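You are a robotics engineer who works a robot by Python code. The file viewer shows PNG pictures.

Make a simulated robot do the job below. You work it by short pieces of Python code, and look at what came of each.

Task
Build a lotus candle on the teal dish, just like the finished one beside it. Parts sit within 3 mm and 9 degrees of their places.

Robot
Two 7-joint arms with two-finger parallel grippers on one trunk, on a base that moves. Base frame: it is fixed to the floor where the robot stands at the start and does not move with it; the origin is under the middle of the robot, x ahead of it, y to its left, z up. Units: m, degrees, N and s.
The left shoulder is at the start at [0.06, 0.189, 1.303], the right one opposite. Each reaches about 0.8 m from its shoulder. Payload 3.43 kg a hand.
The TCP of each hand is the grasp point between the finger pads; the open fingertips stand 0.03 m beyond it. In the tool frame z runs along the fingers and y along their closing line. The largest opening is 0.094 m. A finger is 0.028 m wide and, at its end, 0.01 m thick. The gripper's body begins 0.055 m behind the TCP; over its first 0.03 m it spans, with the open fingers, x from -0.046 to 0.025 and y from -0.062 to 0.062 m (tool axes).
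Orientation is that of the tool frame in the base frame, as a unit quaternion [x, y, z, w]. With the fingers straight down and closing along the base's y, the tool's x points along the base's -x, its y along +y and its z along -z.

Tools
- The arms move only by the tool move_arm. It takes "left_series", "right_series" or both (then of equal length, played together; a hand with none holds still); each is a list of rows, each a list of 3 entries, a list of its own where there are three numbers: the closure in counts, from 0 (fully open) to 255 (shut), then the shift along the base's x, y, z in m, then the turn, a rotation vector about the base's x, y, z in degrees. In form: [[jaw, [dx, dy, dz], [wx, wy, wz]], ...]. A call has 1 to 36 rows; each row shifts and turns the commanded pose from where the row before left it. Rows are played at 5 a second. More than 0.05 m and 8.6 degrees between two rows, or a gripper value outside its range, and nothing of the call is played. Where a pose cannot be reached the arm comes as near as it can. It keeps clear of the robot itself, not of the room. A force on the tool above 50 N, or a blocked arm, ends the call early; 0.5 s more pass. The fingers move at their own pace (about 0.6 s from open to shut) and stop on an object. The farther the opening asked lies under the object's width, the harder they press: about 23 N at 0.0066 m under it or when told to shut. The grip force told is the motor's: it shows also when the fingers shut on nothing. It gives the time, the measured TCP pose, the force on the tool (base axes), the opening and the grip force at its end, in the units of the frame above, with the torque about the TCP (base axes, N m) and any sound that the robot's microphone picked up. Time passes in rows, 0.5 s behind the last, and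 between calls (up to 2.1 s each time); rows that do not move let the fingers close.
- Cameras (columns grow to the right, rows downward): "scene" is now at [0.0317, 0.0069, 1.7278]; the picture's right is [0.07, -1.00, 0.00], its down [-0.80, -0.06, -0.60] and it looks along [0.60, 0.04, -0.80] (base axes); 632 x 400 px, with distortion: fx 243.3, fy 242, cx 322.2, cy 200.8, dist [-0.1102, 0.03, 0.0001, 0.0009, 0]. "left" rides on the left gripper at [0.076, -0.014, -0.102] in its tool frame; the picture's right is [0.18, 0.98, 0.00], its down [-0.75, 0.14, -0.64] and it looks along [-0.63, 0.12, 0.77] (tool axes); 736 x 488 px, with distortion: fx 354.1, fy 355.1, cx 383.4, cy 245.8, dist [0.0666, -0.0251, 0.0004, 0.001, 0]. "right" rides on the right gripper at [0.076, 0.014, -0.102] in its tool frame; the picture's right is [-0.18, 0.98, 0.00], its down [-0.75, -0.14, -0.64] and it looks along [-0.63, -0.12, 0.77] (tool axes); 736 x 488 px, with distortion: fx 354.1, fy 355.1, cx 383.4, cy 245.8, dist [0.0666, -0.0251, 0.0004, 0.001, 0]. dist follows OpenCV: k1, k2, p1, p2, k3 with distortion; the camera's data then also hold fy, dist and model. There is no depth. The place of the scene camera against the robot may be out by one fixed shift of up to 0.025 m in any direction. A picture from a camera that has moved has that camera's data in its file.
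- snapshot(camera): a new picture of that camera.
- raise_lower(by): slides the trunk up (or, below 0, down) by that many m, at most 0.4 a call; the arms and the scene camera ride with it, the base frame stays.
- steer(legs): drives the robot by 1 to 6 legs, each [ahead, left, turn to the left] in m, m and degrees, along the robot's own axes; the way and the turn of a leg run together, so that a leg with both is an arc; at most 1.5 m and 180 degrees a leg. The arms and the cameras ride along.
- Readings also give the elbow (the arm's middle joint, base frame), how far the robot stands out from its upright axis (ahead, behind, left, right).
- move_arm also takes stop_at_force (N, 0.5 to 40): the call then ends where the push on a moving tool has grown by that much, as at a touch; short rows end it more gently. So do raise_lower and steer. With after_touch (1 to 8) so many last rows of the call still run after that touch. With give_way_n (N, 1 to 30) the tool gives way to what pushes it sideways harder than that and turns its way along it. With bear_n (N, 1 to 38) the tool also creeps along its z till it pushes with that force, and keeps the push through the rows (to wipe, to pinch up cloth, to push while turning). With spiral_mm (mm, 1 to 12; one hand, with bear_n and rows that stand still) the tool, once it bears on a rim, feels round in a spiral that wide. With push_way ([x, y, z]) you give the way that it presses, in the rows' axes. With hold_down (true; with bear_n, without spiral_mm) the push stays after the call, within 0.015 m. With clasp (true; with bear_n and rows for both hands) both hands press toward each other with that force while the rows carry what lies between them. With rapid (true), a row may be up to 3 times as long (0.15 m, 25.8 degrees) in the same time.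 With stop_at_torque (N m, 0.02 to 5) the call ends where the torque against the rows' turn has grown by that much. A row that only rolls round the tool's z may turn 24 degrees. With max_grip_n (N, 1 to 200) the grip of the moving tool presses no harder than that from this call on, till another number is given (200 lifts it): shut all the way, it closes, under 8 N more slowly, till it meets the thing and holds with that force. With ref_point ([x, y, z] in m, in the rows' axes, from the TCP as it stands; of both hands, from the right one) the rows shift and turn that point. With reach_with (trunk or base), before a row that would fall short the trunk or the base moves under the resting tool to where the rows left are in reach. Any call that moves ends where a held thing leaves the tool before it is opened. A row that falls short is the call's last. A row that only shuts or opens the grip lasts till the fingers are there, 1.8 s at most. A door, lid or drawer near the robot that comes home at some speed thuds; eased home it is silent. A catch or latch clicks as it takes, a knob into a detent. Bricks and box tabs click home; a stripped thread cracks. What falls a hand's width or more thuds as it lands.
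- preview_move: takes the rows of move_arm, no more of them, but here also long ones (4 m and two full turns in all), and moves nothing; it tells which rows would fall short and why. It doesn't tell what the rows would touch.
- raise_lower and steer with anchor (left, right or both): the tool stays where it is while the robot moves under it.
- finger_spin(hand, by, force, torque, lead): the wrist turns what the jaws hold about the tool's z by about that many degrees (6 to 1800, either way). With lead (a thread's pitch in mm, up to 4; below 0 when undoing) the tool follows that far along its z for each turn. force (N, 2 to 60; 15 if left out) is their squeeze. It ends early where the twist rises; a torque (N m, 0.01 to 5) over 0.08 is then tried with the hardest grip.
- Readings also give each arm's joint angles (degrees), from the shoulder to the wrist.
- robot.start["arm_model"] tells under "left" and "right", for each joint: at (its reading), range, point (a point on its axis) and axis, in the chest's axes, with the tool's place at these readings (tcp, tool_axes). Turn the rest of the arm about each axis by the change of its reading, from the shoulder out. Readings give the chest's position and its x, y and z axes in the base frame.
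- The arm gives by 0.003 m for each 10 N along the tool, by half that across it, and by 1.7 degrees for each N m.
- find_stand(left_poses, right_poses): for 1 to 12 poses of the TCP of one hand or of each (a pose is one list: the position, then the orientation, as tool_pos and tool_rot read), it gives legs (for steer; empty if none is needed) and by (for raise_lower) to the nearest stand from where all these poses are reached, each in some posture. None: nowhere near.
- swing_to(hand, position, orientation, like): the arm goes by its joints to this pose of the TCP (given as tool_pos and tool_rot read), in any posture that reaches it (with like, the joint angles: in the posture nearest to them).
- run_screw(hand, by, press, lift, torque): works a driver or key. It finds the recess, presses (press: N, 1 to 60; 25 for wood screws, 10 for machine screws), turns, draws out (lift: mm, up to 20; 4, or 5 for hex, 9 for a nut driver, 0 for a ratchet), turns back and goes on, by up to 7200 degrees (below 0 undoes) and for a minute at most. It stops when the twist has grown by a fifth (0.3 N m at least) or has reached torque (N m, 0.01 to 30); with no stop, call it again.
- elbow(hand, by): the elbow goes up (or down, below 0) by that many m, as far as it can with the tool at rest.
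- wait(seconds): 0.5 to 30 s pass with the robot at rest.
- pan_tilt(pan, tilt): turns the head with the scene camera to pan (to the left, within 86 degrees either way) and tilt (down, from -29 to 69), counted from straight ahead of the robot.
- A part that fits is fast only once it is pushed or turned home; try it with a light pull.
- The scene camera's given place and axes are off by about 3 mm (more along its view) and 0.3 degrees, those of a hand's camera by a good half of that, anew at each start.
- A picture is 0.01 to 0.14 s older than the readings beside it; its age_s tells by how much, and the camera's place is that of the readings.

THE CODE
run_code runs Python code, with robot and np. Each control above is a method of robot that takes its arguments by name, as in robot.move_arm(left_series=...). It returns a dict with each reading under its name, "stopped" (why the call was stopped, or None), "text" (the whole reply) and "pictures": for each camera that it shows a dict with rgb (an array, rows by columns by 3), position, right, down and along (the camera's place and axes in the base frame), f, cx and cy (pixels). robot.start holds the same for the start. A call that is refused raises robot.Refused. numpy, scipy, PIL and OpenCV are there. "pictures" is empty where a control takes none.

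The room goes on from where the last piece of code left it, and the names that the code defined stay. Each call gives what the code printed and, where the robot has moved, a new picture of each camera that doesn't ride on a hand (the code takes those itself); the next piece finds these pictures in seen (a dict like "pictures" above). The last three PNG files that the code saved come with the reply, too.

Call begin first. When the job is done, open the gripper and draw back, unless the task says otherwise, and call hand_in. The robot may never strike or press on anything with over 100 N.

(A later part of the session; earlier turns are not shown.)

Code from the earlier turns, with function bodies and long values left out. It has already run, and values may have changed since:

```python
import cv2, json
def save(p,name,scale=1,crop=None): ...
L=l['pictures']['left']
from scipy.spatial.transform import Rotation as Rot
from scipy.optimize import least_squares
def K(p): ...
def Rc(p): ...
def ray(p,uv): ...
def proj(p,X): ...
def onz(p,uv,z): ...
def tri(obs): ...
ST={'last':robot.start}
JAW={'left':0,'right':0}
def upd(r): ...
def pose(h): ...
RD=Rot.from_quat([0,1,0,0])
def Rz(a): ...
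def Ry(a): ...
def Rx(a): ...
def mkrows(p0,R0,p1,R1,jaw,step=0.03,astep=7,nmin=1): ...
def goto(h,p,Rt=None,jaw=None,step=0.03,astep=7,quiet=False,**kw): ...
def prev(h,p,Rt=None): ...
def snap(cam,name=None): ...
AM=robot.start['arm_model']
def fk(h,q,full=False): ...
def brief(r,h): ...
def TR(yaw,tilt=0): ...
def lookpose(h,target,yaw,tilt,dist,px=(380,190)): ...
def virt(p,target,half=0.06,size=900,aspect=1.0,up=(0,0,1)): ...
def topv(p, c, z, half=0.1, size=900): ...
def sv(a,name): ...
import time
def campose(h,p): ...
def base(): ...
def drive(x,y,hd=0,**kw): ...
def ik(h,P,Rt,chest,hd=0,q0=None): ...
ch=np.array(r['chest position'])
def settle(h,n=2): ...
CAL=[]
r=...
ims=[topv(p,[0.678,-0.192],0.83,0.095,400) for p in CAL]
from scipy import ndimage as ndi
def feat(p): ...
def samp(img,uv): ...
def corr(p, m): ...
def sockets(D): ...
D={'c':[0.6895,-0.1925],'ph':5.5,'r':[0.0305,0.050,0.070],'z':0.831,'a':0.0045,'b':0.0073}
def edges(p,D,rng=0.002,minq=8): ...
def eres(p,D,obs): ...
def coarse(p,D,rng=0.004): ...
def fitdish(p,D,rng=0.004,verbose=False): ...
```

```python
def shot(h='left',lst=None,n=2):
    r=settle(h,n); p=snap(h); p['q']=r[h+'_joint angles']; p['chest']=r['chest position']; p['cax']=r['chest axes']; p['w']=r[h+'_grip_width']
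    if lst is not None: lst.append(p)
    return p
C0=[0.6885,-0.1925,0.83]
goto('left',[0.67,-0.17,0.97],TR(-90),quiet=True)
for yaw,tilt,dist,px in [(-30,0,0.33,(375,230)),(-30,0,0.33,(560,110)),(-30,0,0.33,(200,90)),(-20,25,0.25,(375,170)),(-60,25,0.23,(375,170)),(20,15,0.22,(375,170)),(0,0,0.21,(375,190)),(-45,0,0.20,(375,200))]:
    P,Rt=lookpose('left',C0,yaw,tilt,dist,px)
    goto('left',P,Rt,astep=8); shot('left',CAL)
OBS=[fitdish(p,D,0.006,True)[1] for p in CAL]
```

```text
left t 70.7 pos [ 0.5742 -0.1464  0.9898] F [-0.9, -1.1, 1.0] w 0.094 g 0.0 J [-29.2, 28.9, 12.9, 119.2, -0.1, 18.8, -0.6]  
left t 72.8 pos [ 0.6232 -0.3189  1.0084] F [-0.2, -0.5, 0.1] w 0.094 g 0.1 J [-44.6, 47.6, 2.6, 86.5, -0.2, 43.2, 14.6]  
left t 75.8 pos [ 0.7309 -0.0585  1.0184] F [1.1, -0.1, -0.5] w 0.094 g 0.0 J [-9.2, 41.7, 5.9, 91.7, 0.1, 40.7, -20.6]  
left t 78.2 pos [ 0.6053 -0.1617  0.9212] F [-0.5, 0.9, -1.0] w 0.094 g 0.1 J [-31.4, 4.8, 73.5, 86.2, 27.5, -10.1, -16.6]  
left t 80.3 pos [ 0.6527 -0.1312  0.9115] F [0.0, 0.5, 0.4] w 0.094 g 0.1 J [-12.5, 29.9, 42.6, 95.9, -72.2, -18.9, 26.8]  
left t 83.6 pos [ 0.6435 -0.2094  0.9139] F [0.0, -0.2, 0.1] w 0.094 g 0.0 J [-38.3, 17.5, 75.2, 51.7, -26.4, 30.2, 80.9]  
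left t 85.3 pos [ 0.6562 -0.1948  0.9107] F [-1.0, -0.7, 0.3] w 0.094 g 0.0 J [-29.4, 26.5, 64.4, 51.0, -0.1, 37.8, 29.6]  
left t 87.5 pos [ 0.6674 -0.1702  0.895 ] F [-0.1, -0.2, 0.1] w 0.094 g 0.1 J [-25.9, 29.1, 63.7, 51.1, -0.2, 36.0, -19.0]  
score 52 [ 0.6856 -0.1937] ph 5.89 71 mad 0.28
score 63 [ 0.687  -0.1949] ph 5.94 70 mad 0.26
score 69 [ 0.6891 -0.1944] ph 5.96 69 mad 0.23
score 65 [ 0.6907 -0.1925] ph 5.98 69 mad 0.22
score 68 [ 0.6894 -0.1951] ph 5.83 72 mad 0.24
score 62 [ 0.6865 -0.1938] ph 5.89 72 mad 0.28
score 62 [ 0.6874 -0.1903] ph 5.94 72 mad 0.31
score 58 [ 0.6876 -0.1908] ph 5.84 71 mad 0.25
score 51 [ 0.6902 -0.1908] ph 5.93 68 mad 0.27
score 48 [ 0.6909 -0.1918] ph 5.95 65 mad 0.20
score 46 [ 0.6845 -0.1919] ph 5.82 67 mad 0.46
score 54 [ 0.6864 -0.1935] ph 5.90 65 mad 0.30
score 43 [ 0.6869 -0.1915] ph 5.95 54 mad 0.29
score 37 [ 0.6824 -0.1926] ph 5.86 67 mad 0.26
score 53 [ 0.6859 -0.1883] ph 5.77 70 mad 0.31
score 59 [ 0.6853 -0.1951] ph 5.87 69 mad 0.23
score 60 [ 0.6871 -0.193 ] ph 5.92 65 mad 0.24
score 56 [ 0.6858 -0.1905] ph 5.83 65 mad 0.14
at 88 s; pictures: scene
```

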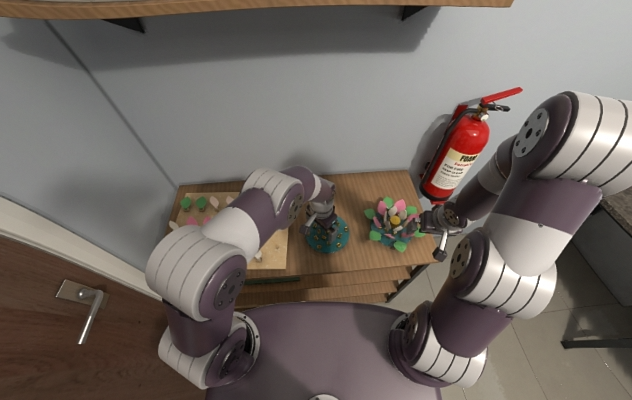

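```python
def mkD(x): return {'c':[0.6885+x[0]/1000,-0.1925+x[1]/1000],'ph':5.9+x[2],'r':[0.0305+x[3]/1000,0.050+x[4]/1000,0.070+x[5]/1000],'z':0.831+x[6]/1000,'a':0.0045+x[7]/1000,'b':0.0073+x[8]/1000}
def mkm(x): return np.r_[x[9:12]/1000,x[12:15]]
def gfit(pics,OBS,noise=None):
    n=len(pics)
    def f(x):
        E=mkD(x);m=mkm(x);rs=[]
        for k,(p,o) in enumerate(zip(pics,OBS)):
            q=corr(p,m)
            if noise: q['position']=q['position']+x[15+3*k:18+3*k]/1000
            rs.append(eres(q,E,o)/0.2)
        rs.append(x[9:12]/2); rs.append(x[12:15]/0.2)
        if noise: rs.append(x[15:]/noise)
        return np.concatenate(rs)
    s=least_squares(f,np.zeros(15+(3*n if noise else 0)),loss='soft_l1',f_scale=1.5,max_nfev=12)
    return s
t0=time.time()
s=gfit(CAL,OBS,0.6); x=s.x
print(mkD(x),mkm(x),np.median(abs(s.fun))*0.2); print(x[15:].reshape(-1,3).round(2),time.time()-t0)
```

```text
{'c': [np.float64(0.6887291023746219), np.float64(-0.1925356399160562)], 'ph': np.float64(6.036145219059682), 'r': [np.float64(0.03090589566790341), np.float64(0.05081283565933058), np.float64(0.07078033220969146)], 'z': np.float64(0.8272645497864423), 'a': np.float64(0.0049992685513114655), 'b': np.float64(0.007587755675755041)} [-0.0002 -0.0001  0.0018  0.0477 -0.1801  0.0597] 0.08395356619316907
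[[ 1.07  0.35 -0.64]
 [ 0.64  0.13  0.08]
 [ 0.4  -0.31 -0.04]
 [-0.03 -1.1  -0.29]
 [-0.69  0.15 -0.1 ]
 [-0.27  1.16  0.11]
 [-0.61 -0.84 -0.13]
 [ 0.55  0.41 -0.38]
 [-0.51  0.26 -0.24]
 [ 0.2   0.23  0.75]
 [ 0.67 -0.12  0.43]
 [ 0.13 -0.12 -0.2 ]
 [-0.15 -0.05 -0.4 ]
 [ 0.32  1.14  0.47]
 [-0.53 -0.57 -0.34]
 [-0.08  0.31  0.17]
 [-1.01 -0.42  0.14]
 [-0.07 -0.47  1.01]] 10.937891006469727
at 88 s; pictures: none, as the robot has not moved
```

```python
D=mkD(x); MC=mkm(x); NZ=x[15:].reshape(-1,3)/1000
c0=np.array([0.076,-0.014,-0.102])
A0=Rot.from_matrix([Rc(p)@p['tool'][1].as_matrix() for p in CAL]).mean().as_matrix(); print(A0)
def toolR(p): return Rot.from_matrix(Rc(p).T@A0)
def fkw(h,q,chest,cax):
    P,A=fk(h,q); C=Rot.from_matrix(np.array(cax).T); return np.array(chest)+C.apply(P),C*Rot.from_matrix(A)
E1=[];E2=[];E3=[]
for p,nz in zip(CAL,NZ):
    Rt=toolR(p); tc=p['position']-Rt.apply(c0); true=tc+nz
    pf,Rf=fkw('left',p['q'],p['chest'],p['cax'])
    E1.append(tc-true);E2.append(p['tool'][0]-true);E3.append(pf-true)
    print((1000*E1[-1]).round(1),(1000*E2[-1]).round(1),(1000*E3[-1]).round(1),(Rt*p['tool'][1].inv()).as_rotvec(degrees=True).round(2),(Rt*Rf.inv()).as_rotvec(degrees=True).round(2))
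for E in (E1,E2,E3): print(np.mean(E,0)*1000,np.std(E,0)*1000)
```

```text
[[ 0.1842  0.9829 -0.0001]
 [-0.7536  0.1412 -0.642 ]
 [-0.631   0.1184  0.7667]]
[-1.1 -0.4  0.6] [0.1 1.9 0.4] [-1.4  0.7  2. ] [0.09 0.04 0.01] [ 0.06  0.11 -0.04]
[-0.6 -0.1 -0.1] [-1.   0.5  0.7] [-1.9  1.2  2. ] [-0.07  0.04  0.1 ] [-0.07  0.12  0.  ]
[-0.4  0.3  0. ] [-0.3  1.5 -0. ] [-1.2  0.3  2.5] [ 0.11  0.03 -0.04] [ 0.02  0.16 -0.03]
[0.  1.1 0.3] [-1.1  1.3 -0.5] [-2.2  0.8  2. ] [0.14 0.14 0.02] [0.06 0.15 0.1 ]
[ 0.7 -0.2  0.1] [-1.2  1.   0.2] [-2.1  0.9  1.8] [-0.08  0.17 -0.03] [-0.07  0.1  -0.01]
[ 0.3 -1.2 -0.1] [-0.4  0.2 -0.5] [-1.   0.3  2.4] [-0.02 -0.01 -0.07] [ 0.01  0.15 -0.05]
[0.6 0.8 0.1] [ 1.5  0.5 -0.2] [-1.6  0.6  2. ] [-0.05  0.03 -0.01] [ 0.01  0.08 -0.01]
[-0.6 -0.4  0.4] [1.  0.5 0.6] [-1.   0.8  2.1] [-0.03 -0.03  0.01] [ 0.    0.08 -0.11]
[ 0.5 -0.3  0.2] [ 0.6  0.6 -0.8] [-1.2  0.5  2.1] [ 0.08 -0.03 -0.04] [-0.01  0.03 -0.09]
[-0.2 -0.2 -0.8] [ 0.5  0.7 -1. ] [-1.3 -0.2  2.5] [ 0.06 -0.02 -0.09] [0.04 0.15 0.05]
[-0.7  0.1 -0.4] [-0.5  1.9 -0.3] [-2.1  1.2  1.7] [ 0.04  0.05 -0.02] [ 0.05  0.12 -0.12]
[-0.1  0.1  0.2] [ 0.2 -0.1 -0.4] [-0.7 -0.3  1. ] [-0.01  0.07 -0.02] [-0.05  0.15 -0.04]
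[0.1 0.  0.4] [1.7 0.1 1.1] [-0.7  1.4  2.4] [-0.1   0.11  0.15] [-0.11  0.06 -0.  ]
[-0.3 -1.1 -0.5] [0.9 1.3 1.2] [0.6 0.7 2. ] [-0.04  0.09 -0.05] [-0.02  0.13 -0.02]
[0.5 0.6 0.3] [1.8 0.8 0.6] [0.7 0.1 2.3] [-0.06 -0.19 -0.13] [-0.06 -0.02 -0.01]
[ 0.1 -0.3 -0.2] [ 1.1  1.5 -0.4] [0.4 0.6 1.7] [-0.02 -0.04  0.15] [-0.06  0.14  0.03]
[ 1.   0.4 -0.1] [ 0.1  0.5 -0.3] [-3.2  1.2  0.2] [ 0.03  0.   -0.03] [-0.05  0.    0.05]
[ 0.1  0.5 -1. ] [ 1.8  1.1 -0.9] [-2.   1.3  0.7] [ 0.01 -0.06  0.1 ] [ 0.04  0.02 -0.06]
[-0.0018 -0.0089 -0.0212] [0.5353 0.5753 0.4156]
[ 0.3751  0.877  -0.0246] [0.9549 0.5773 0.6373]
[-1.2007  0.674   1.8481] [0.993  0.4828 0.6197]
at 88 s; pictures: none, as the robot has not moved
```

```python
BP=[]
goto('left',[0.66,-0.15,0.97],TR(0),quiet=True)
for P,yaw in [([0.56,0.06,0.96],0),([0.56,0.18,0.96],0),([0.56,0.27,0.96],15),([0.66,0.25,0.96],15),([0.66,0.16,0.96],0),([0.66,0.06,0.96],0),([0.76,0.05,0.96],0),([0.75,0.17,0.96],0),([0.72,0.25,0.96],20)]:
    goto('left',P,TR(yaw)); shot('left',BP)
for p in BP: p.update({k:v for k,v in corr(p,MC).items() if k in('position','right','down','along')}); p['corr']=True
ims=[topv(BP[i],[0.69,0.18],0.822,0.24,800) for i in (1,4,7)]
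sv(np.hstack(ims[:2]),'a.png'); sv(np.hstack([ims[2],topv(BP[8],[0.69,0.18],0.822,0.24,800)]),'b.png')
```

```text
left t 91.9 pos [0.5596 0.0584 0.9595] F [-0.1, 0.0, 0.3] w 0.094 g 0.0 J [9.3, -4.3, 67.5, 95.2, 0.5, 21.5, -9.7]  
left t 94.4 pos [0.5639 0.1825 0.9608] F [-0.5, 0.4, -0.5] w 0.094 g 0.0 J [31.1, 4.0, 62.7, 86.6, 0.1, 26.6, -31.5]  
left t 96.0 pos [0.5574 0.2703 0.9601] F [0.9, 0.7, -0.7] w 0.094 g 0.0 J [43.1, 13.8, 57.4, 76.9, 0.0, 32.1, -27.8]  
left t 97.9 pos [0.6617 0.2471 0.962 ] F [-0.5, 0.3, 0.8] w 0.094 g 0.0 J [31.8, 28.0, 48.1, 62.9, -0.1, 40.8, -16.9]  
left t 99.5 pos [0.657  0.1612 0.9562] F [1.1, 0.0, 0.5] w 0.094 g 0.0 J [21.7, 19.7, 53.6, 72.2, 0.5, 34.3, -21.7]  
left t 101.3 pos [0.6624 0.0609 0.9603] F [0.6, 1.3, 0.1] w 0.094 g 0.1 J [6.9, 14.5, 57.2, 75.2, -0.1, 33.1, -6.8]  
left t 103.1 pos [0.7596 0.0477 0.9607] F [0.2, 0.7, -1.0] w 0.094 g 0.1 J [4.1, 35.5, 43.3, 55.0, 0.1, 46.2, -4.1]  
left t 105.1 pos [0.7503 0.1714 0.9594] F [-0.7, 0.3, -0.3] w 0.094 g 0.2 J [18.7, 39.4, 40.4, 52.2, 0.1, 47.5, -18.7]  
left t 106.8 pos [0.7209 0.2519 0.9597] F [-0.2, 0.0, 0.5] w 0.094 g 0.1 J [28.9, 41.0, 38.8, 51.2, 0.5, 48.8, -9.1]
at 107 s; pictures: scene, a.png, b.png
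```

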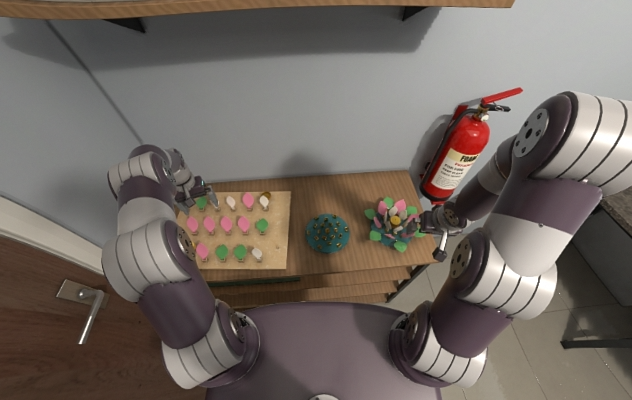

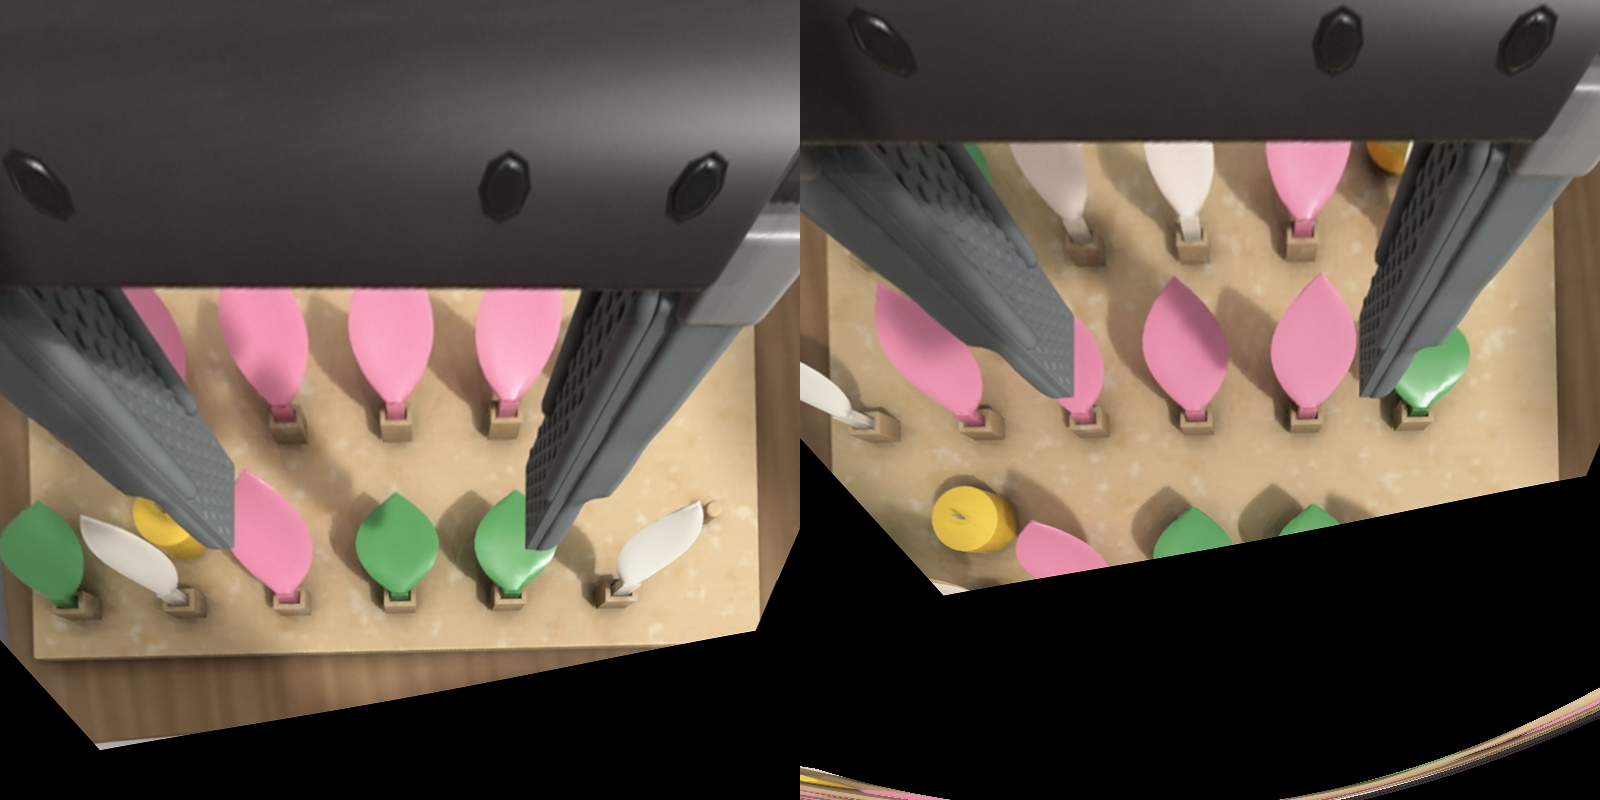

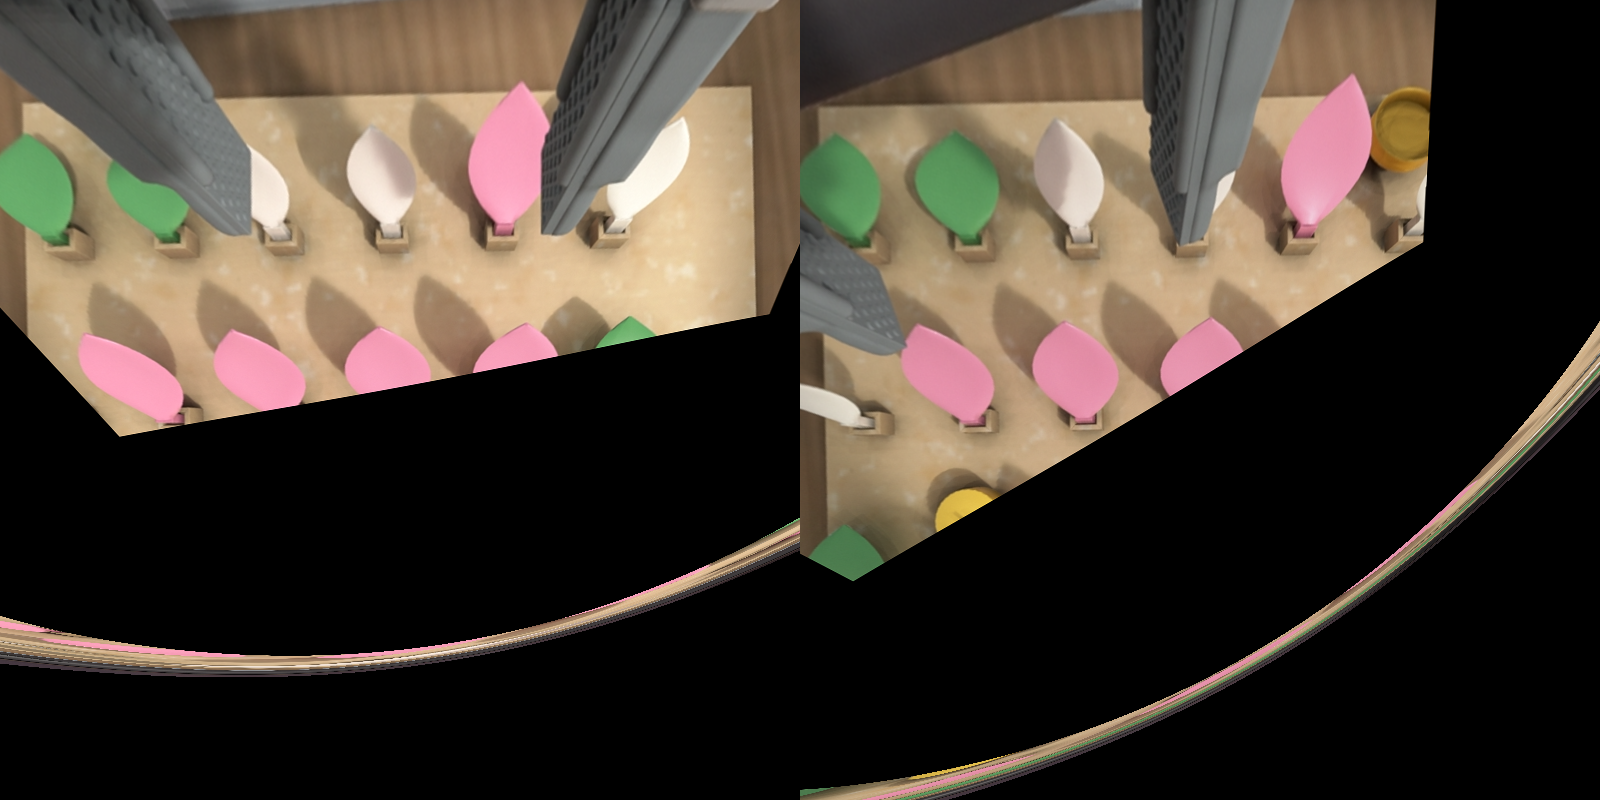

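```python
def cshot(lst=None,n=2,h='left'):
    p=shot(h,None,n)
    if h=='left':
        Rt=toolR(p); tc=p['position']-Rt.apply(c0); pf,Rf=fkw('left',p['q'],p['chest'],p['cax'])
        T=0.45*tc+0.35*(p['tool'][0]-np.array([0.0002,0.0006,0]))+0.2*(pf-np.array([-0.0012,0.0007,0.0018]))
        p['T']=T;p['R']=Rt; p['position']=T+Rt.apply(c0)
        p.update({k:v for k,v in corr(p,MC).items() if k in('position','right','down','along')}); p['corr']=True
    if lst is not None: lst.append(p)
    return p
SP=[]
goto('left',[0.66,0.1,0.97],TR(0),quiet=True)
for tgt,yaw,tilt,dist in [([0.58,0.05,0.85],0,10,0.23),([0.58,0.05,0.85],50,15,0.22),([0.59,0.06,0.85],85,20,0.22),([0.70,0.06,0.845],85,20,0.22),([0.70,0.08,0.845],45,15,0.23),([0.70,0.08,0.845],0,10,0.24),([0.70,0.08,0.845],-50,5,0.24),([0.69,0.08,0.845],-100,5,0.24),([0.60,0.07,0.845],-110,5,0.24),([0.60,0.07,0.845],-160,0,0.24)]:
    P,Rt=lookpose('left',tgt,yaw,tilt,dist,(375,190))
    if P[1]>0.03 or tgt[1]>0.07: P[2]=max(P[2],0.935)
    cur=pose('left')[0]
    goto('left',[cur[0],cur[1],max(cur[2],0.95)],quiet=True)
    goto('left',[P[0],P[1],max(P[2],0.95)],Rt,astep=8,quiet=True)
    goto('left',P,Rt); p=cshot(SP); p['tgt']=tgt
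ims=[virt(p,p['tgt'],0.07,500,0.8)['rgb'] for p in SP]
sv(np.vstack([np.hstack(ims[:3]),np.hstack(ims[3:6])]),'a.png')
sv(np.vstack([np.hstack(ims[6:8]),np.hstack(ims[8:10])]),'b.png')
```

```text
left t 111.3 pos [0.5243 0.0497 0.9392] F [0.3, 0.3, 0.2] w 0.094 g 0.0 J [9.7, -19.0, 82.2, 102.3, 22.3, 5.3, -31.8]  
left t 115.0 pos [0.5437 0.0037 0.9259] F [-0.4, -0.7, -0.8] w 0.094 g 0.0 J [-12.7, 10.3, 55.3, 113.2, 65.6, -14.7, -3.2]  
left t 118.4 pos [ 0.5853 -0.0042  0.9218] F [-0.2, 0.2, -0.7] w 0.094 g 0.2 J [-16.8, 38.9, 19.2, 117.9, 111.8, -21.2, -10.4]  
left t 121.8 pos [ 0.6952 -0.0031  0.9151] F [-0.5, -0.4, 0.4] w 0.094 g 0.0 J [-12.1, 55.0, 3.3, 101.0, 137.6, -30.3, -44.0]  
left t 125.6 pos [0.6553 0.0326 0.9343] F [-0.1, -0.2, 1.1] w 0.094 g 0.0 J [-3.4, 35.9, 20.5, 112.1, 96.8, -11.3, -49.5]  
left t 129.1 pos [0.6364 0.0776 0.9401] F [0.6, 0.2, -0.4] w 0.094 g 0.0 J [11.2, 33.7, 20.1, 115.7, 72.2, 2.0, -83.1]  
left t 132.7 pos [0.6635 0.1222 0.9463] F [-0.2, 0.0, -0.1] w 0.094 g 0.0 J [18.2, 53.0, -10.7, 117.9, 14.3, 18.4, -81.5]  
left t 136.1 pos [0.6971 0.1342 0.9458] F [0.5, 0.3, -0.3] w 0.094 g 0.0 J [18.4, 58.1, -11.6, 104.9, 8.6, 30.8, -125.8]  
left t 138.8 pos [0.6161 0.1213 0.9444] F [0.2, 0.2, -0.5] w 0.094 g 0.0 J [20.0, 48.9, -5.6, 121.6, 11.2, 18.9, -140.6]  
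left t 142.6 pos [0.6417 0.0912 0.95  ] F [0.3, 0.5, -0.4] w 0.094 g 0.1 J [12.0, 47.2, -4.2, 119.8, 0.4, 17.3, -172.5]
at 143 s; pictures: scene, a.png, b.png
```

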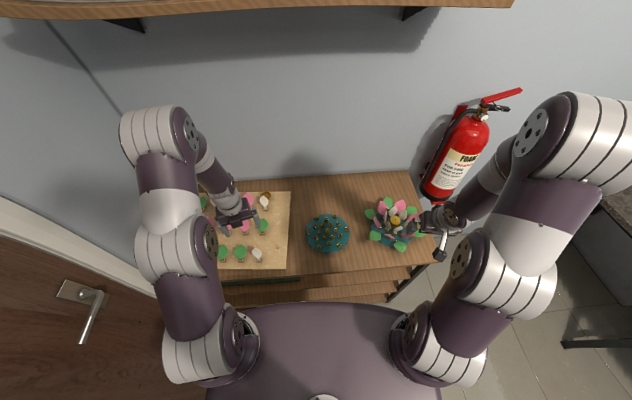

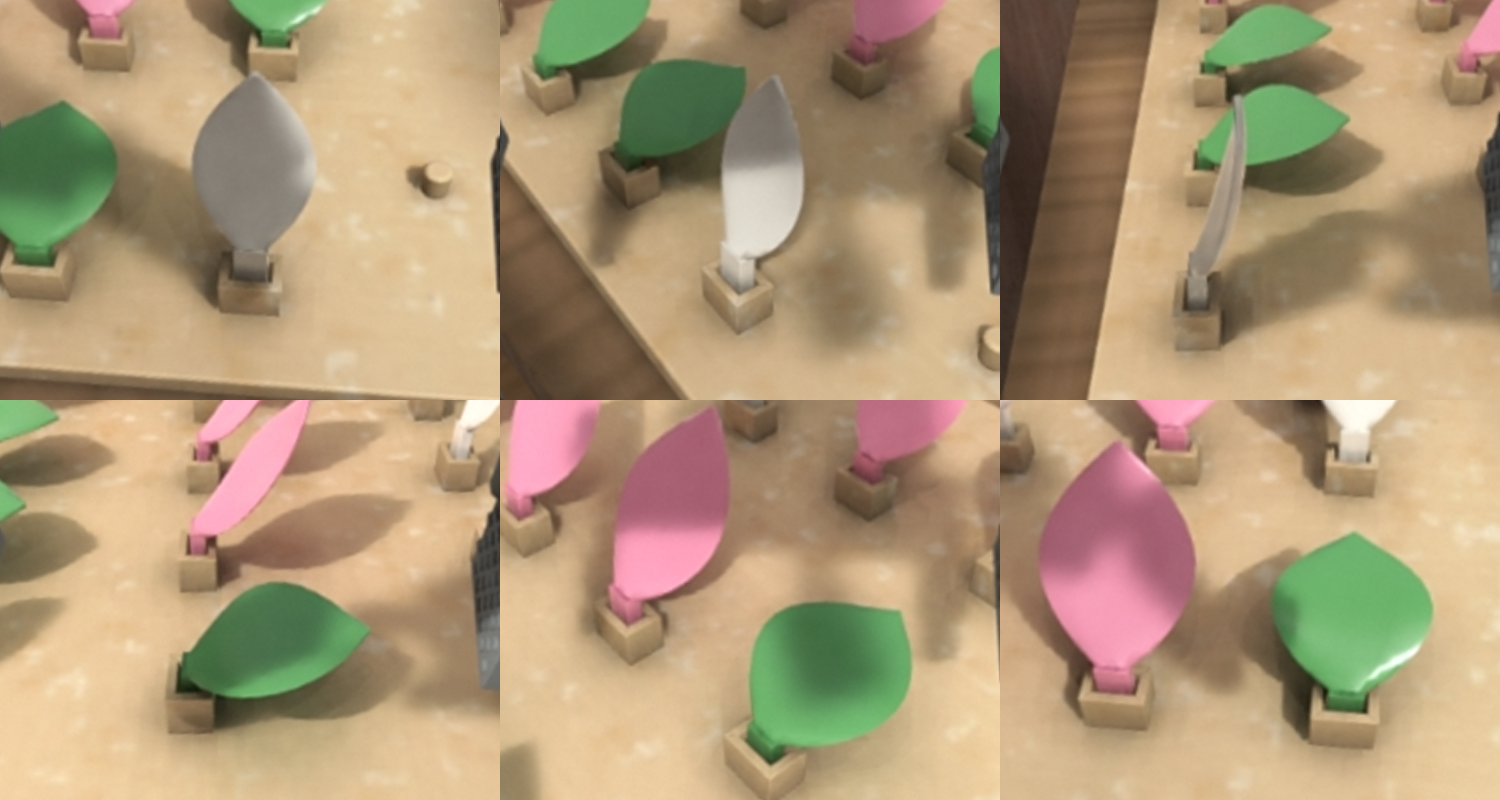

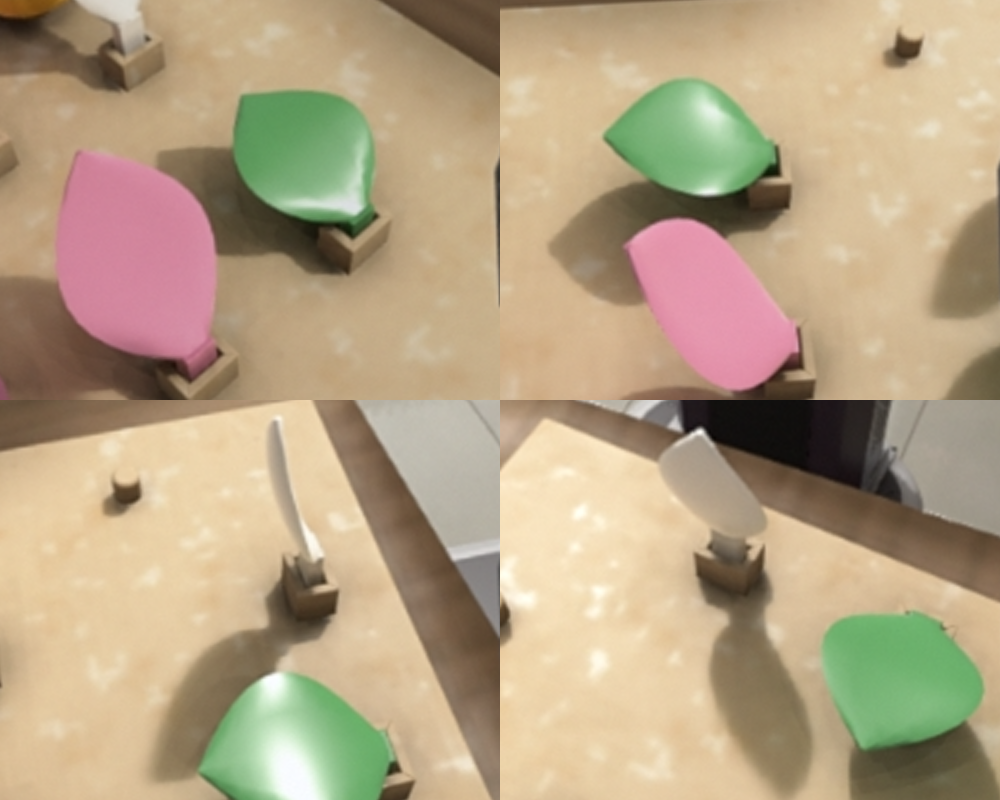

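```python
V=[virt(p,p['tgt'],0.07,500,0.8) for p in SP]
def T_(d): 
    X,r=tri([(V[k],np.array(uv,float)) for k,uv in d.items()]); return X,np.abs(r).max()
print('Wtip',T_({0:(255,72),1:(276,75),2:(238,95),8:(277,18),9:(200,30)}))
print('Gtip',T_({3:(369,229),4:(401,211),5:(354,133),6:(241,96),7:(104,136)}))
print('Ptip',T_({4:(213,7),5:(118,42),6:(79,151),7:(125,246)}))
print('hb',T_({1:(239,331),0:(279,315),2:(176,349)}),'ht',T_({1:(241,306),0:(281,287),2:(175,317)}))
ims=[virt(SP[k],[0.571,0.049,0.825],0.02,500)['rgb'] for k in (0,1,2)]
ims2=[virt(SP[k],[0.680,0.051,0.825],0.02,500)['rgb'] for k in (5,4,3)]
sv(np.vstack([np.hstack(ims),np.hstack(ims2)]),'a.png')
```

```text
Wtip (array([0.5873, 0.049 , 0.8906]), np.float64(2.9))
Gtip (array([0.7328, 0.0521, 0.8413]), np.float64(1.8))
Ptip (array([0.7185, 0.1176, 0.8819]), np.float64(3.3))
hb (array([0.5687, 0.0396, 0.8096]), np.float64(1.1)) ht (array([0.5692, 0.0392, 0.8232]), np.float64(4.1))
at 143 s; pictures: a.png
```

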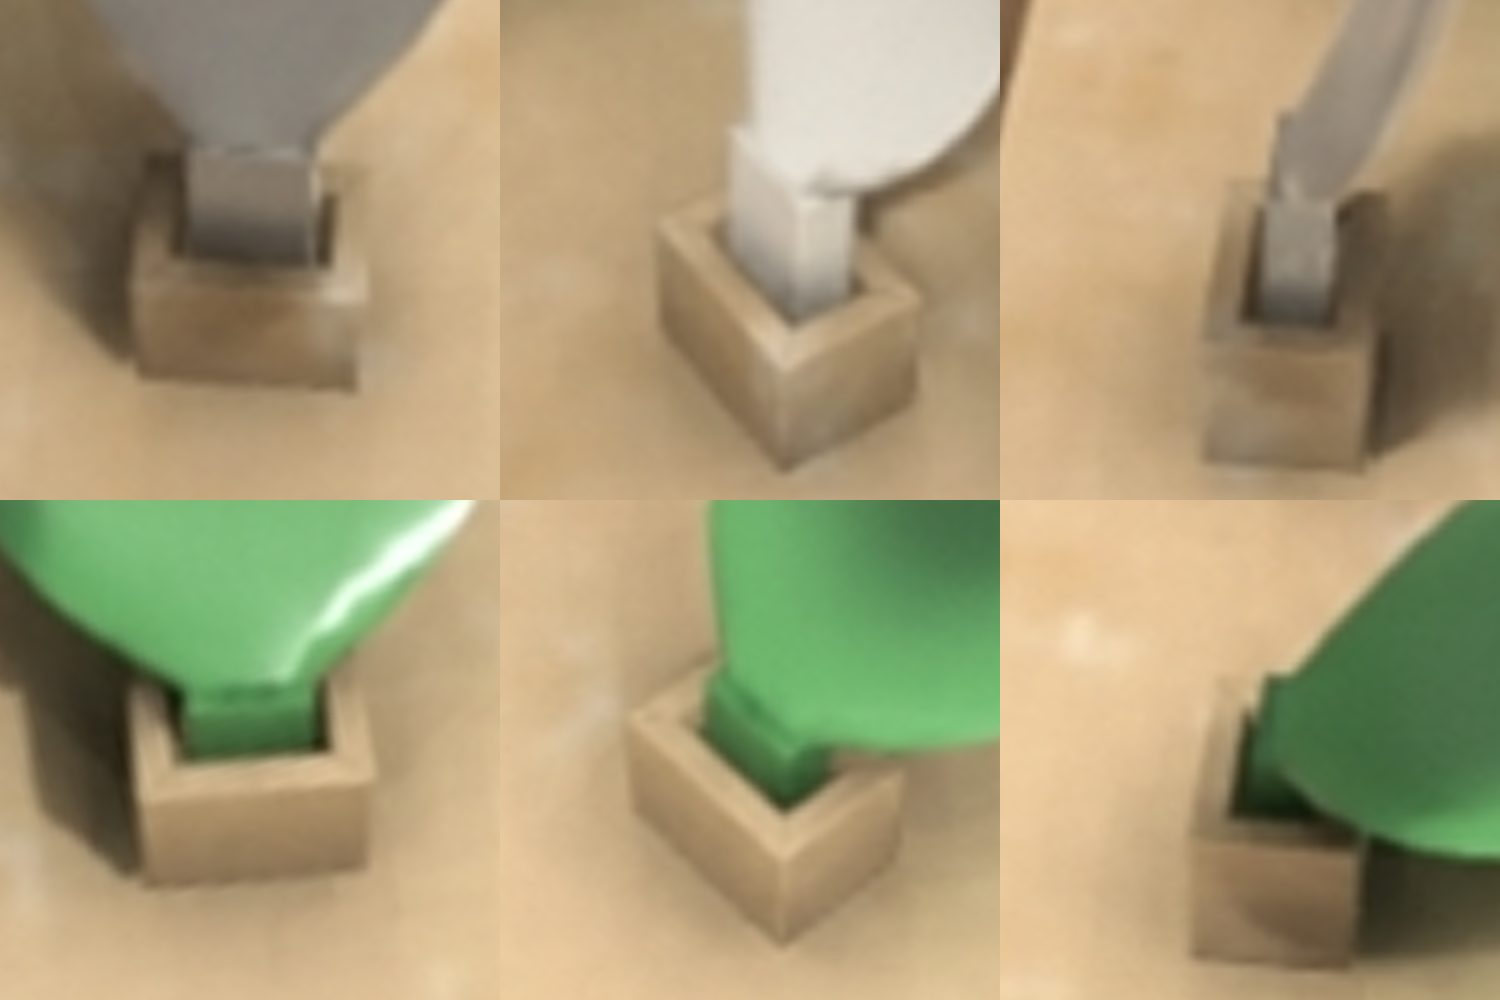

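```python
VW=[virt(SP[k],[0.571,0.049,0.825],0.02,500) for k in (0,1,2)]
VG=[virt(SP[k],[0.680,0.051,0.825],0.02,500) for k in (5,4,3)]
ow=[(0,-1,1,1,133,283),(0,-1,-1,1,367,298),(0,-1,1,0,138,378),(0,-1,-1,0,356,390),(1,-1,1,1,157,220),(1,-1,-1,1,287,372),(1,1,-1,1,421,297),(1,-1,1,0,160,325),(1,-1,-1,0,286,472),(1,1,-1,0,415,400),(2,-1,-1,1,204,345),(2,1,-1,1,376,347),(2,-1,-1,0,203,463),(2,1,-1,0,365,472)]
og=[(0,-1,1,1,141,297),(0,-1,-1,1,375,281),(0,-1,1,0,146,386),(0,-1,-1,0,366,368),(1,-1,1,1,129,218),(1,-1,-1,1,283,350),(1,1,-1,1,405,275),(1,-1,1,0,134,312),(1,-1,-1,0,283,444),(1,1,-1,0,399,368),(2,-1,-1,1,192,338),(2,1,-1,1,362,345),(2,-1,-1,0,193,457),(2,1,-1,0,352,468)]
def boxfit(Vs,ob,x0):
    def f(x):
        return np.concatenate([proj(Vs[k],np.r_[x[0],x[1],0]+Rz(x[2]).apply([sx*x[3],sy*x[4],x[5+t]]))-(u,v) for k,sx,sy,t,u,v in ob])
    s=least_squares(f,x0,x_scale=[1e-3,1e-3,1,1e-3,1e-3,1e-3,1e-3]); print(s.x,np.abs(s.fun).mean()); return s.x
hw=boxfit(VW,ow,[0.575,0.049,1,0.0065,0.009,0.81,0.823]); hg=boxfit(VG,og,[0.685,0.051,1,0.0065,0.009,0.81,0.823])
for d in [{0:(187,160),1:(229,128)},{0:(318,165),1:(303,197),2:(265,205)},{1:(355,193),2:(335,205)}]:
    print(tri([(VW[k],np.array(uv,float)) for k,uv in d.items()]))
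for d in [{0:(186,200),1:(207,187)},{0:(312,195),1:(290,255),2:(252,255)}]:
    print(tri([(VG[k],np.array(uv,float)) for k,uv in d.items()]))
```

```text
[0.5746 0.0489 2.5198 0.0066 0.0092 0.8089 0.8229] 4.4507957140613
[0.6825 0.051  1.7173 0.0063 0.0092 0.8103 0.8242] 5.260875172311651
(array([0.5723, 0.054 , 0.8342]), [array([0.5, 2.6]), array([ 1.3, -2.3])])
(array([0.5727, 0.0439, 0.8351]), [array([-1.3, -1.9]), array([0.4, 0.4]), array([-1.7,  1.2])])
(array([0.5777, 0.0445, 0.8338]), [array([ -1.4, -14.8]), array([-6. , 13.8])])
(array([0.6801, 0.0556, 0.8305]), [array([ 5.6, 13.6]), array([  5.7, -13.4])])
(array([0.6807, 0.046 , 0.8297]), [array([0.2, 9. ]), array([ 8.5, -4.9]), array([-1.3, -3.3])])
at 143 s; pictures: none, as the robot has not moved
```

```python
from scipy.interpolate import CubicSpline
ZB=0.8096
def cfeat(p,kind):
    key='F'+kind
    if key not in p:
        a=ndi.gaussian_filter(np.asarray(p['rgb']).astype(float),(0.5,0.5,0)); R_,G_,B_=a[...,0],a[...,1],a[...,2]; s=R_+G_+B_+30
        if kind=='G': f=(G_-np.maximum(R_*0.75+B_*0.25,B_))/s*300
        elif kind=='P': f=(0.45*R_+0.55*B_-G_)/s*300
        else: f=-np.abs(R_-B_-0.04*s/3*2)/s*300-np.abs(0.5*R_+0.5*B_-G_)/s*300
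        p[key]=f
    return p[key]
KN=np.array([0,0.15,0.3,0.5,0.7,0.85,1])
def blade(sh,s):
    x0,h,L,t0,t1=sh[:5]; g=np.linspace(0,1,41); th=np.radians(t0+(t1-t0)*g)
    X=x0+L*np.r_[0,np.cumsum((np.sin(th[1:])+np.sin(th[:-1]))/2)]/40; Z=h+L*np.r_[0,np.cumsum((np.cos(th[1:])+np.cos(th[:-1]))/2)]/40
    ths=np.radians(t0+(t1-t0)*s); w=CubicSpline(KN,sh[5:12])(s)
    return np.c_[np.interp(s,g,X),0*s,np.interp(s,g,Z)],w,np.c_[np.cos(ths),0*s,-np.sin(ths)]
SS=np.linspace(0.08,0.97,24)
def outline(sh,s=SS):
    m,w,n=blade(sh,s); m2,w2,_=blade(sh,s+0.01); ey=np.array([0,1,0])
    P=np.r_[m+w[:,None]*ey,m-w[:,None]*ey]; Q=np.r_[m2+w2[:,None]*ey,m2-w2[:,None]*ey]
    return P,Q,np.r_[m,m],np.r_[n,n]
TH=0.001
def silh(p,sh,T,Rp):
    P,Q,M,N=outline(sh); W=lambda A:T+Rp.apply(A)
    u=proj(p,W(P)); t=proj(p,W(Q))-u; t/=np.linalg.norm(t,axis=1)[:,None]; n=np.c_[t[:,1],-t[:,0]]
    d=((u-proj(p,W(M)))*n).sum(1); n*=np.sign(d)[:,None]
    th=np.abs(((proj(p,W(P+N*TH))-u)*n).sum(1))
    return u+n*th[:,None],n,np.abs(d)
def findedges(p,kind,u,n,rng=5,minq=3.0,mask=None):
    F=cfeat(p,kind); ts=np.arange(-rng,rng+.01,0.25)
    uv=u[:,None,:]+ts[None,:,None]*n[:,None,:]; pr=samp(F,uv)
    lo,hi={'G':(-2,14),'P':(2,16),'W':(-22,-9)}[kind]
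    g=-ndi.gaussian_filter1d(pr,2.5,axis=1,order=1,mode='nearest')*4
    k=np.argmax(g*np.exp(-0.5*(ts/(rng*1.0))**2),1); i=np.arange(len(u))
    ok=(g[i,k]>minq)&(k>1)&(k<len(ts)-2)&(u[:,0]>6)&(u[:,0]<729)&(u[:,1]>6)&(u[:,1]<480)
    kk=np.clip(k,1,len(ts)-2)
    for _ in range(3):
        kk=np.clip(kk+(g[i,kk+1]>g[i,kk])*1-(g[i,kk-1]>g[i,kk])*1,1,len(ts)-2)
    dk=np.clip(0.5*(g[i,kk-1]-g[i,kk+1])/(g[i,kk-1]-2*g[i,kk]+g[i,kk+1]-1e-9),-1,1)
    e=u+n*(ts[kk]+dk*0.25)[:,None]
    ok&=samp(F,e-n*2.5)>hi
    if mask is not None: ok&=(samp(mask,e)<0.1)&(samp(mask,e+2*n)<0.1)
    return e,ok
# gripper mask for open fingers (static in the picture)
stack=np.array([np.asarray(p['rgb']).astype(float) for p in CAL+BP+SP])
GM=np.zeros((488,736),np.uint8)
for poly in [[(360,192),(402,198),(402,300),(387,340),(387,360),(352,425),(720,470),(745,470),(728,380),(718,335),(752,260),(790,262),(822,318),(850,328),(935,470),(1000,520),(1104,732),(0,732),(55,510),(105,430),(150,375),(175,372),(285,238),(322,236)]]:
    cv2.fillPoly(GM,[np.round(np.array(poly)/1.5).astype(np.int32)],1)
GM=cv2.dilate(GM,np.ones((5,5),np.uint8)).astype(float)
def holder(i,j,G=None):
    G=GRID if G is None else G
    return np.r_[G[0],G[1],ZB]+Rz(G[2]).apply([G[3]*i,G[4]*j,0])
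GRID=np.array([0.5742,0.0490,1.0,0.1085,0.0648])
KIND=['WGGPWG','GPPPPW','WPWWGG']
SH={'W':np.array([0,0.024,0.058,22,3,.005,.010,.0145,.016,.013,.008,.0005]),
    'P':np.array([0,0.022,0.062,46,26,.005,.012,.018,.020,.016,.010,.0005]),
    'G':np.array([0,0.020,0.052,70,84,.005,.013,.020,.022,.018,.011,.0005])}
def fitshape(kind,ij,pics,sh,its=(7,4,3)):
    T=holder(*ij); Rp=Rz(1.0); sh=sh.copy()
    for rng in its:
        ob=[]
        for p in pics:
            c=proj(p,T+[0.01,0,0.03])
            if not(30<c[0]<700 and 20<c[1]<300) or (T-p['position'])@p['along']<0.05: continue
            u,n,d=silh(p,sh,T,Rp); e,ok=findedges(p,kind,u,n,rng,mask=GM); ok&=d>2
            if ok.sum()>8: ob.append((p,e,ok))
        sc=np.r_[1e-3,1e-3,1e-3,1,1,[1e-3]*7]; s0=sh.copy()
        def f(x):
            s=s0+x[:12]*sc; rs=[]
            for k,(p,e,ok) in enumerate(ob):
                u,n,d=silh(p,s,T+np.r_[0,x[12],0]/1000+x[14+3*k:17+3*k]/1000,Rz(1.0+x[13])); rs.append(((u-e)*n).sum(1)[ok]/0.5)
            return np.r_[np.concatenate(rs),x[14:]/0.4*2,(s[0])*1000/0.5,(s[5]-0.005)*1000,(s[11]-0.0005)*1000]
        r=least_squares(f,np.zeros(14+3*len(ob)),loss='soft_l1',max_nfev=10); sh=s0+r.x[:12]*sc
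    print(kind,ij,len(ob),sh.round(4),r.x[12:14],np.median(abs(r.fun))*0.5)
    return sh
t0=time.time()
SH['G']=fitshape('G',(1,0),SP+BP,SH['G']); SH['P']=fitshape('P',(1,1),SP+BP,SH['P']); SH['W']=fitshape('W',(0,0),SP+BP,SH['W'])
print(time.time()-t0)
def drawpetal(v,kind,T,Rp,col=(0,0,255),img=None):
    img=v['rgb'].copy() if img is None else img; sh=SH[kind]
    P,_,_,_=outline(sh,np.linspace(0,1,30)); P=np.r_[P[:30],P[30:][::-1]]
    cv2.polylines(img,[np.round(proj(v,T+Rp.apply(P))*8).astype(np.int32)],False,col,1,cv2.LINE_AA,3)
    drawbox(v,img,T,Rp,0.0025,0.005,0,HT[kind],col); return img
def drawbox(v,img,T,Rp,a,b,z0,z1,col):
    c=np.array([[a,b],[a,-b],[-a,-b],[-a,b]])
    U=[np.round(proj(v,T+Rp.apply(np.c_[c,[z]*4]))*8).astype(np.int32) for z in (z0,z1)]
    cv2.polylines(img,U,True,col,1,cv2.LINE_AA,3)
    if z0!=z1: cv2.polylines(img,[np.array([U[0][k],U[1][k]]) for k in range(4)],False,col,1,cv2.LINE_AA,3)
HT={'W':0.025,'P':0.022,'G':0.020}
ims=[]
for v in V[:6]:
    im=v['rgb'].copy()
    for i in range(3):
        for j in range(3): drawpetal(v,KIND[i][j],holder(i,j),Rz(1),img=im)
    ims.append(im)
sv(np.vstack([np.hstack(ims[:3]),np.hstack(ims[3:6])]),'a.png')
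```

```text
G (1, 0) 13 [  0.0016   0.0161   0.052   41.07   109.3258   0.0049   0.0146   0.0201   0.0226   0.0185   0.0114   0.0008] [ 1.3499 -2.7227] 0.2451579569956015
P (1, 1) 14 [ 0.001   0.0198  0.0643 38.2521 31.4679  0.0052  0.0139  0.0196  0.0215  0.0172  0.0101 -0.0005] [ 1.1944 -0.4419] 0.23451552902817585
W (0, 0) 6 [ 0.0015  0.0249  0.0588 21.9592  0.2626  0.0051  0.0114  0.0153  0.0163  0.0124  0.0065 -0.0009] [-0.8343  1.8416] 0.338439334936674
79.58465695381165
at 143 s; pictures: a.png
```

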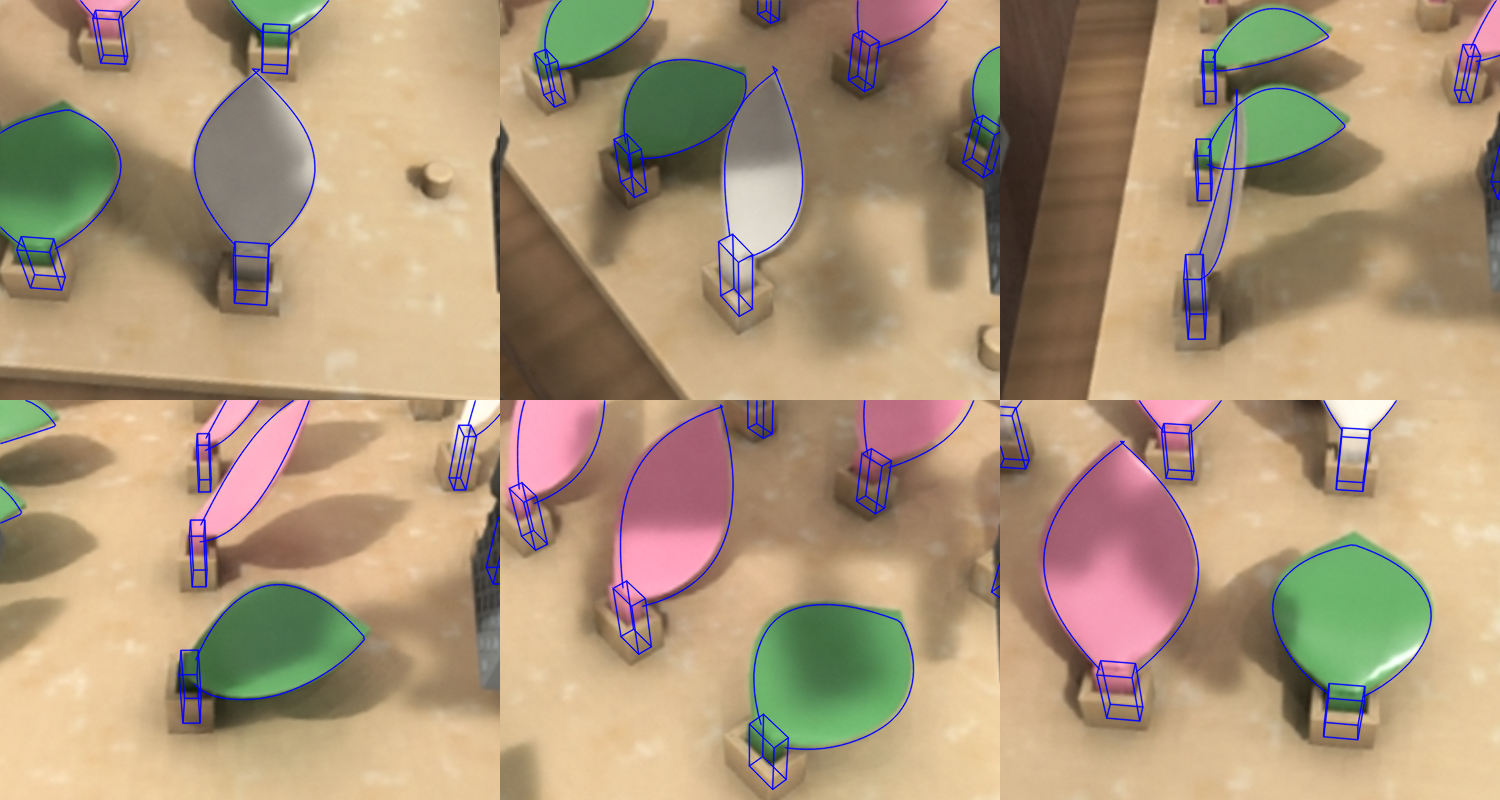

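```python
_gs=np.linspace(0,1.02,103); _B=CubicSpline(KN,np.eye(7))(_gs)
def blade(sh,s):
    x0,h,L,t0,t1=sh[:5]; th=np.radians(t0+(t1-t0)*_gs)
    X=x0+L*0.01*np.r_[0,np.cumsum((np.sin(th[1:])+np.sin(th[:-1]))/2)]; Z=h+L*0.01*np.r_[0,np.cumsum((np.cos(th[1:])+np.cos(th[:-1]))/2)]
    ths=np.radians(t0+(t1-t0)*s); w=np.interp(s,_gs,_B@sh[5:12]); n=np.c_[np.cos(ths),0*s,-np.sin(ths)]
    m=np.c_[np.interp(s,_gs,X),0*s,np.interp(s,_gs,Z)]
    return m-n*(sh[12]*(w/0.02)**2)[:,None],w,n
for k in SH: SH[k]=np.r_[SH[k][:12],0.0]
SS=np.linspace(0.06,0.985,26)
def outline(sh,s=None):
    s=SS if s is None else s
    m,w,n=blade(sh,s); m2,w2,_=blade(sh,s+0.01); ey=np.array([0,1,0])
    return np.r_[m+w[:,None]*ey,m-w[:,None]*ey],np.r_[m2+w2[:,None]*ey,m2-w2[:,None]*ey],np.r_[m,m],np.r_[n,n]
def silh(p,ol,T,Rp):
    P,Q,M,N=ol; k=len(P)
    U=proj(p,T+Rp.apply(np.r_[P,Q,M,P+N*TH])); u=U[:k]
    t=U[k:2*k]-u; t/=np.linalg.norm(t,axis=1)[:,None]; n=np.c_[t[:,1],-t[:,0]]
    d=((u-U[2*k:3*k])*n).sum(1); n*=np.sign(d)[:,None]
    th=np.abs(((U[3*k:]-u)*n).sum(1))
    return u+n*th[:,None],n,np.abs(d)
def fitshape(kind,T,yaw,pics,sh,tip,its=(4,3)):
    sh=sh.copy(); dy=0
    for rng in its:
        ob=[]
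        for p in pics:
            c=proj(p,T+[0.01,0,0.03])
            if not(30<c[0]<700 and 20<c[1]<300) or (T-p['position'])@p['along']<0.05: continue
            u,n,d=silh(p,outline(sh),T,Rz(yaw)); e,ok=findedges(p,kind,u,n,rng,mask=GM); ok&=d>0.7
            if ok.sum()>8: ob.append((p,e,ok))
        sc=np.r_[1e-3,1e-3,1e-3,1,1,[1e-3]*8]; s0=sh.copy()
        def f(x):
            s=s0+x[:13]*sc; rs=[]; ol=outline(s); Rp=Rz(yaw+x[14])
            for k,(p,e,ok) in enumerate(ob):
                u,n,d=silh(p,ol,T+np.r_[0,x[13],0]/1000+x[15+3*k:18+3*k]/1000,Rp); rs.append(((u-e)*n).sum(1)[ok]/0.5)
            tp=blade(s,np.array([1.0]))[0][0]
            return np.r_[np.concatenate(rs),x[15:]/0.4*2,s[0]*1000/0.5,(s[5]-0.005)*1000,(s[11]-0.0005)*3000,(tp[[0,2]]-tip)*3000,x[13]*2,x[14]]
        r=least_squares(f,np.zeros(15+3*len(ob)),loss='soft_l1',max_nfev=8); sh=s0+r.x[:13]*sc
    print(kind,len(ob),sh.round(4),r.x[13:15],np.median(abs(r.fun))*0.5)
    return sh
GRID=np.array([0.5745,0.0489,1.2,0.1082,0.0652])
SH['G']=fitshape('G',holder(1,0),1.2,SP+BP,SH['G'],[0.0500,0.0310]); SH['P']=fitshape('P',holder(1,1),1.2,SP+BP,SH['P'],[0.037,0.072]); SH['W']=fitshape('W',holder(0,0),1.2,SP+BP,SH['W'],[0.0125,0.081])
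for k in SH:
    s=np.linspace(0,1,11); m,w,n=blade(SH[k],s); print(k); print((np.c_[m[:,0],m[:,2],w]*1000).T.round(1))
# fingers in tool frame
tc=corr({'position':c0,'right':A0[0],'down':A0[1],'along':A0[2],'f':354.1,'fy':355.1,'cx':383.4,'cy':245.8,'dist':L['dist']},MC)
def onplane(p,uv,ax,val):
    d=ray(p,uv); return p['position']+d*(val-p['position'][ax])/d[ax]
for uv,y in [((397,198),-0.047),((400,295),-0.047),((385,340),-0.047),((376,255),-0.047),((757,265),0.047),((722,340),0.047),((735,390),0.047),((772,322),0.047)]:
    print(uv,onplane(tc,np.array(uv)/1.5,1,y))
save(SP[0],'a.png',5,(200,110,330,300)); save(SP[0],'b.png',5,(460,150,620,330))
```

```text
G 13 [ 0.0006  0.0171  0.0511 64.8897 83.8545  0.0045  0.0144  0.0202  0.0226  0.0183  0.0109  0.0004  0.0033] [ 0.7444 -1.9556] 0.2393973758735849
P 14 [ 0.0007  0.0196  0.0641 43.4149 25.9377  0.0047  0.0136  0.0194  0.0217  0.0177  0.0108  0.0006  0.0009] [ 0.6867 -0.8266] 0.27576941759426143
W 6 [ 0.0011  0.0249  0.0576 22.7049  0.0066  0.0051  0.0113  0.0152  0.0164  0.0129  0.0073  0.0006 -0.0001] [-0.4679  0.9888] 0.37744003289702877
W
[[ 1.1  3.2  5.1  6.8  8.3  9.6 10.6 11.4 11.9 12.2 12.3]
 [24.9 30.3 35.7 41.2 46.8 52.4 58.1 63.8 69.5 75.3 81. ]
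 [ 5.1  9.5 12.9 15.2 16.4 16.4 15.3 12.9  9.4  5.1  0.6]]
P
[[ 0.7  4.9  8.8 12.6 16.4 20.  23.7 27.3 30.8 34.1 37.1]
 [19.6 24.5 29.5 34.7 39.9 45.1 50.3 55.6 61.  66.5 72.1]
 [ 4.7 10.9 15.9 19.4 21.4 21.7 20.4 17.7 13.5  7.8  0.6]]
G
[[ 0.5  4.8  9.2 13.7 18.5 23.4 28.6 33.9 39.2 44.5 49.6]
 [17.3 20.2 23.3 26.1 28.4 30.  30.9 31.1 30.9 30.7 30.8]
 [ 4.5 11.6 16.7 20.2 22.1 22.6 21.3 18.3 13.7  7.7  0.4]]
(397, 198) [ 0.0147 -0.047   0.028 ]
(400, 295) [-0.0136 -0.047   0.028 ]
(385, 340) [-0.0173 -0.047   0.0119]
(376, 255) [ 0.0095 -0.047   0.0086]
(757, 265) [0.0146 0.047  0.0264]
(722, 340) [-0.0107  0.047   0.0264]
(735, 390) [-0.0127  0.047   0.0066]
(772, 322) [0.0104 0.047  0.006 ]
at 143 s; pictures: a.png, b.png
```

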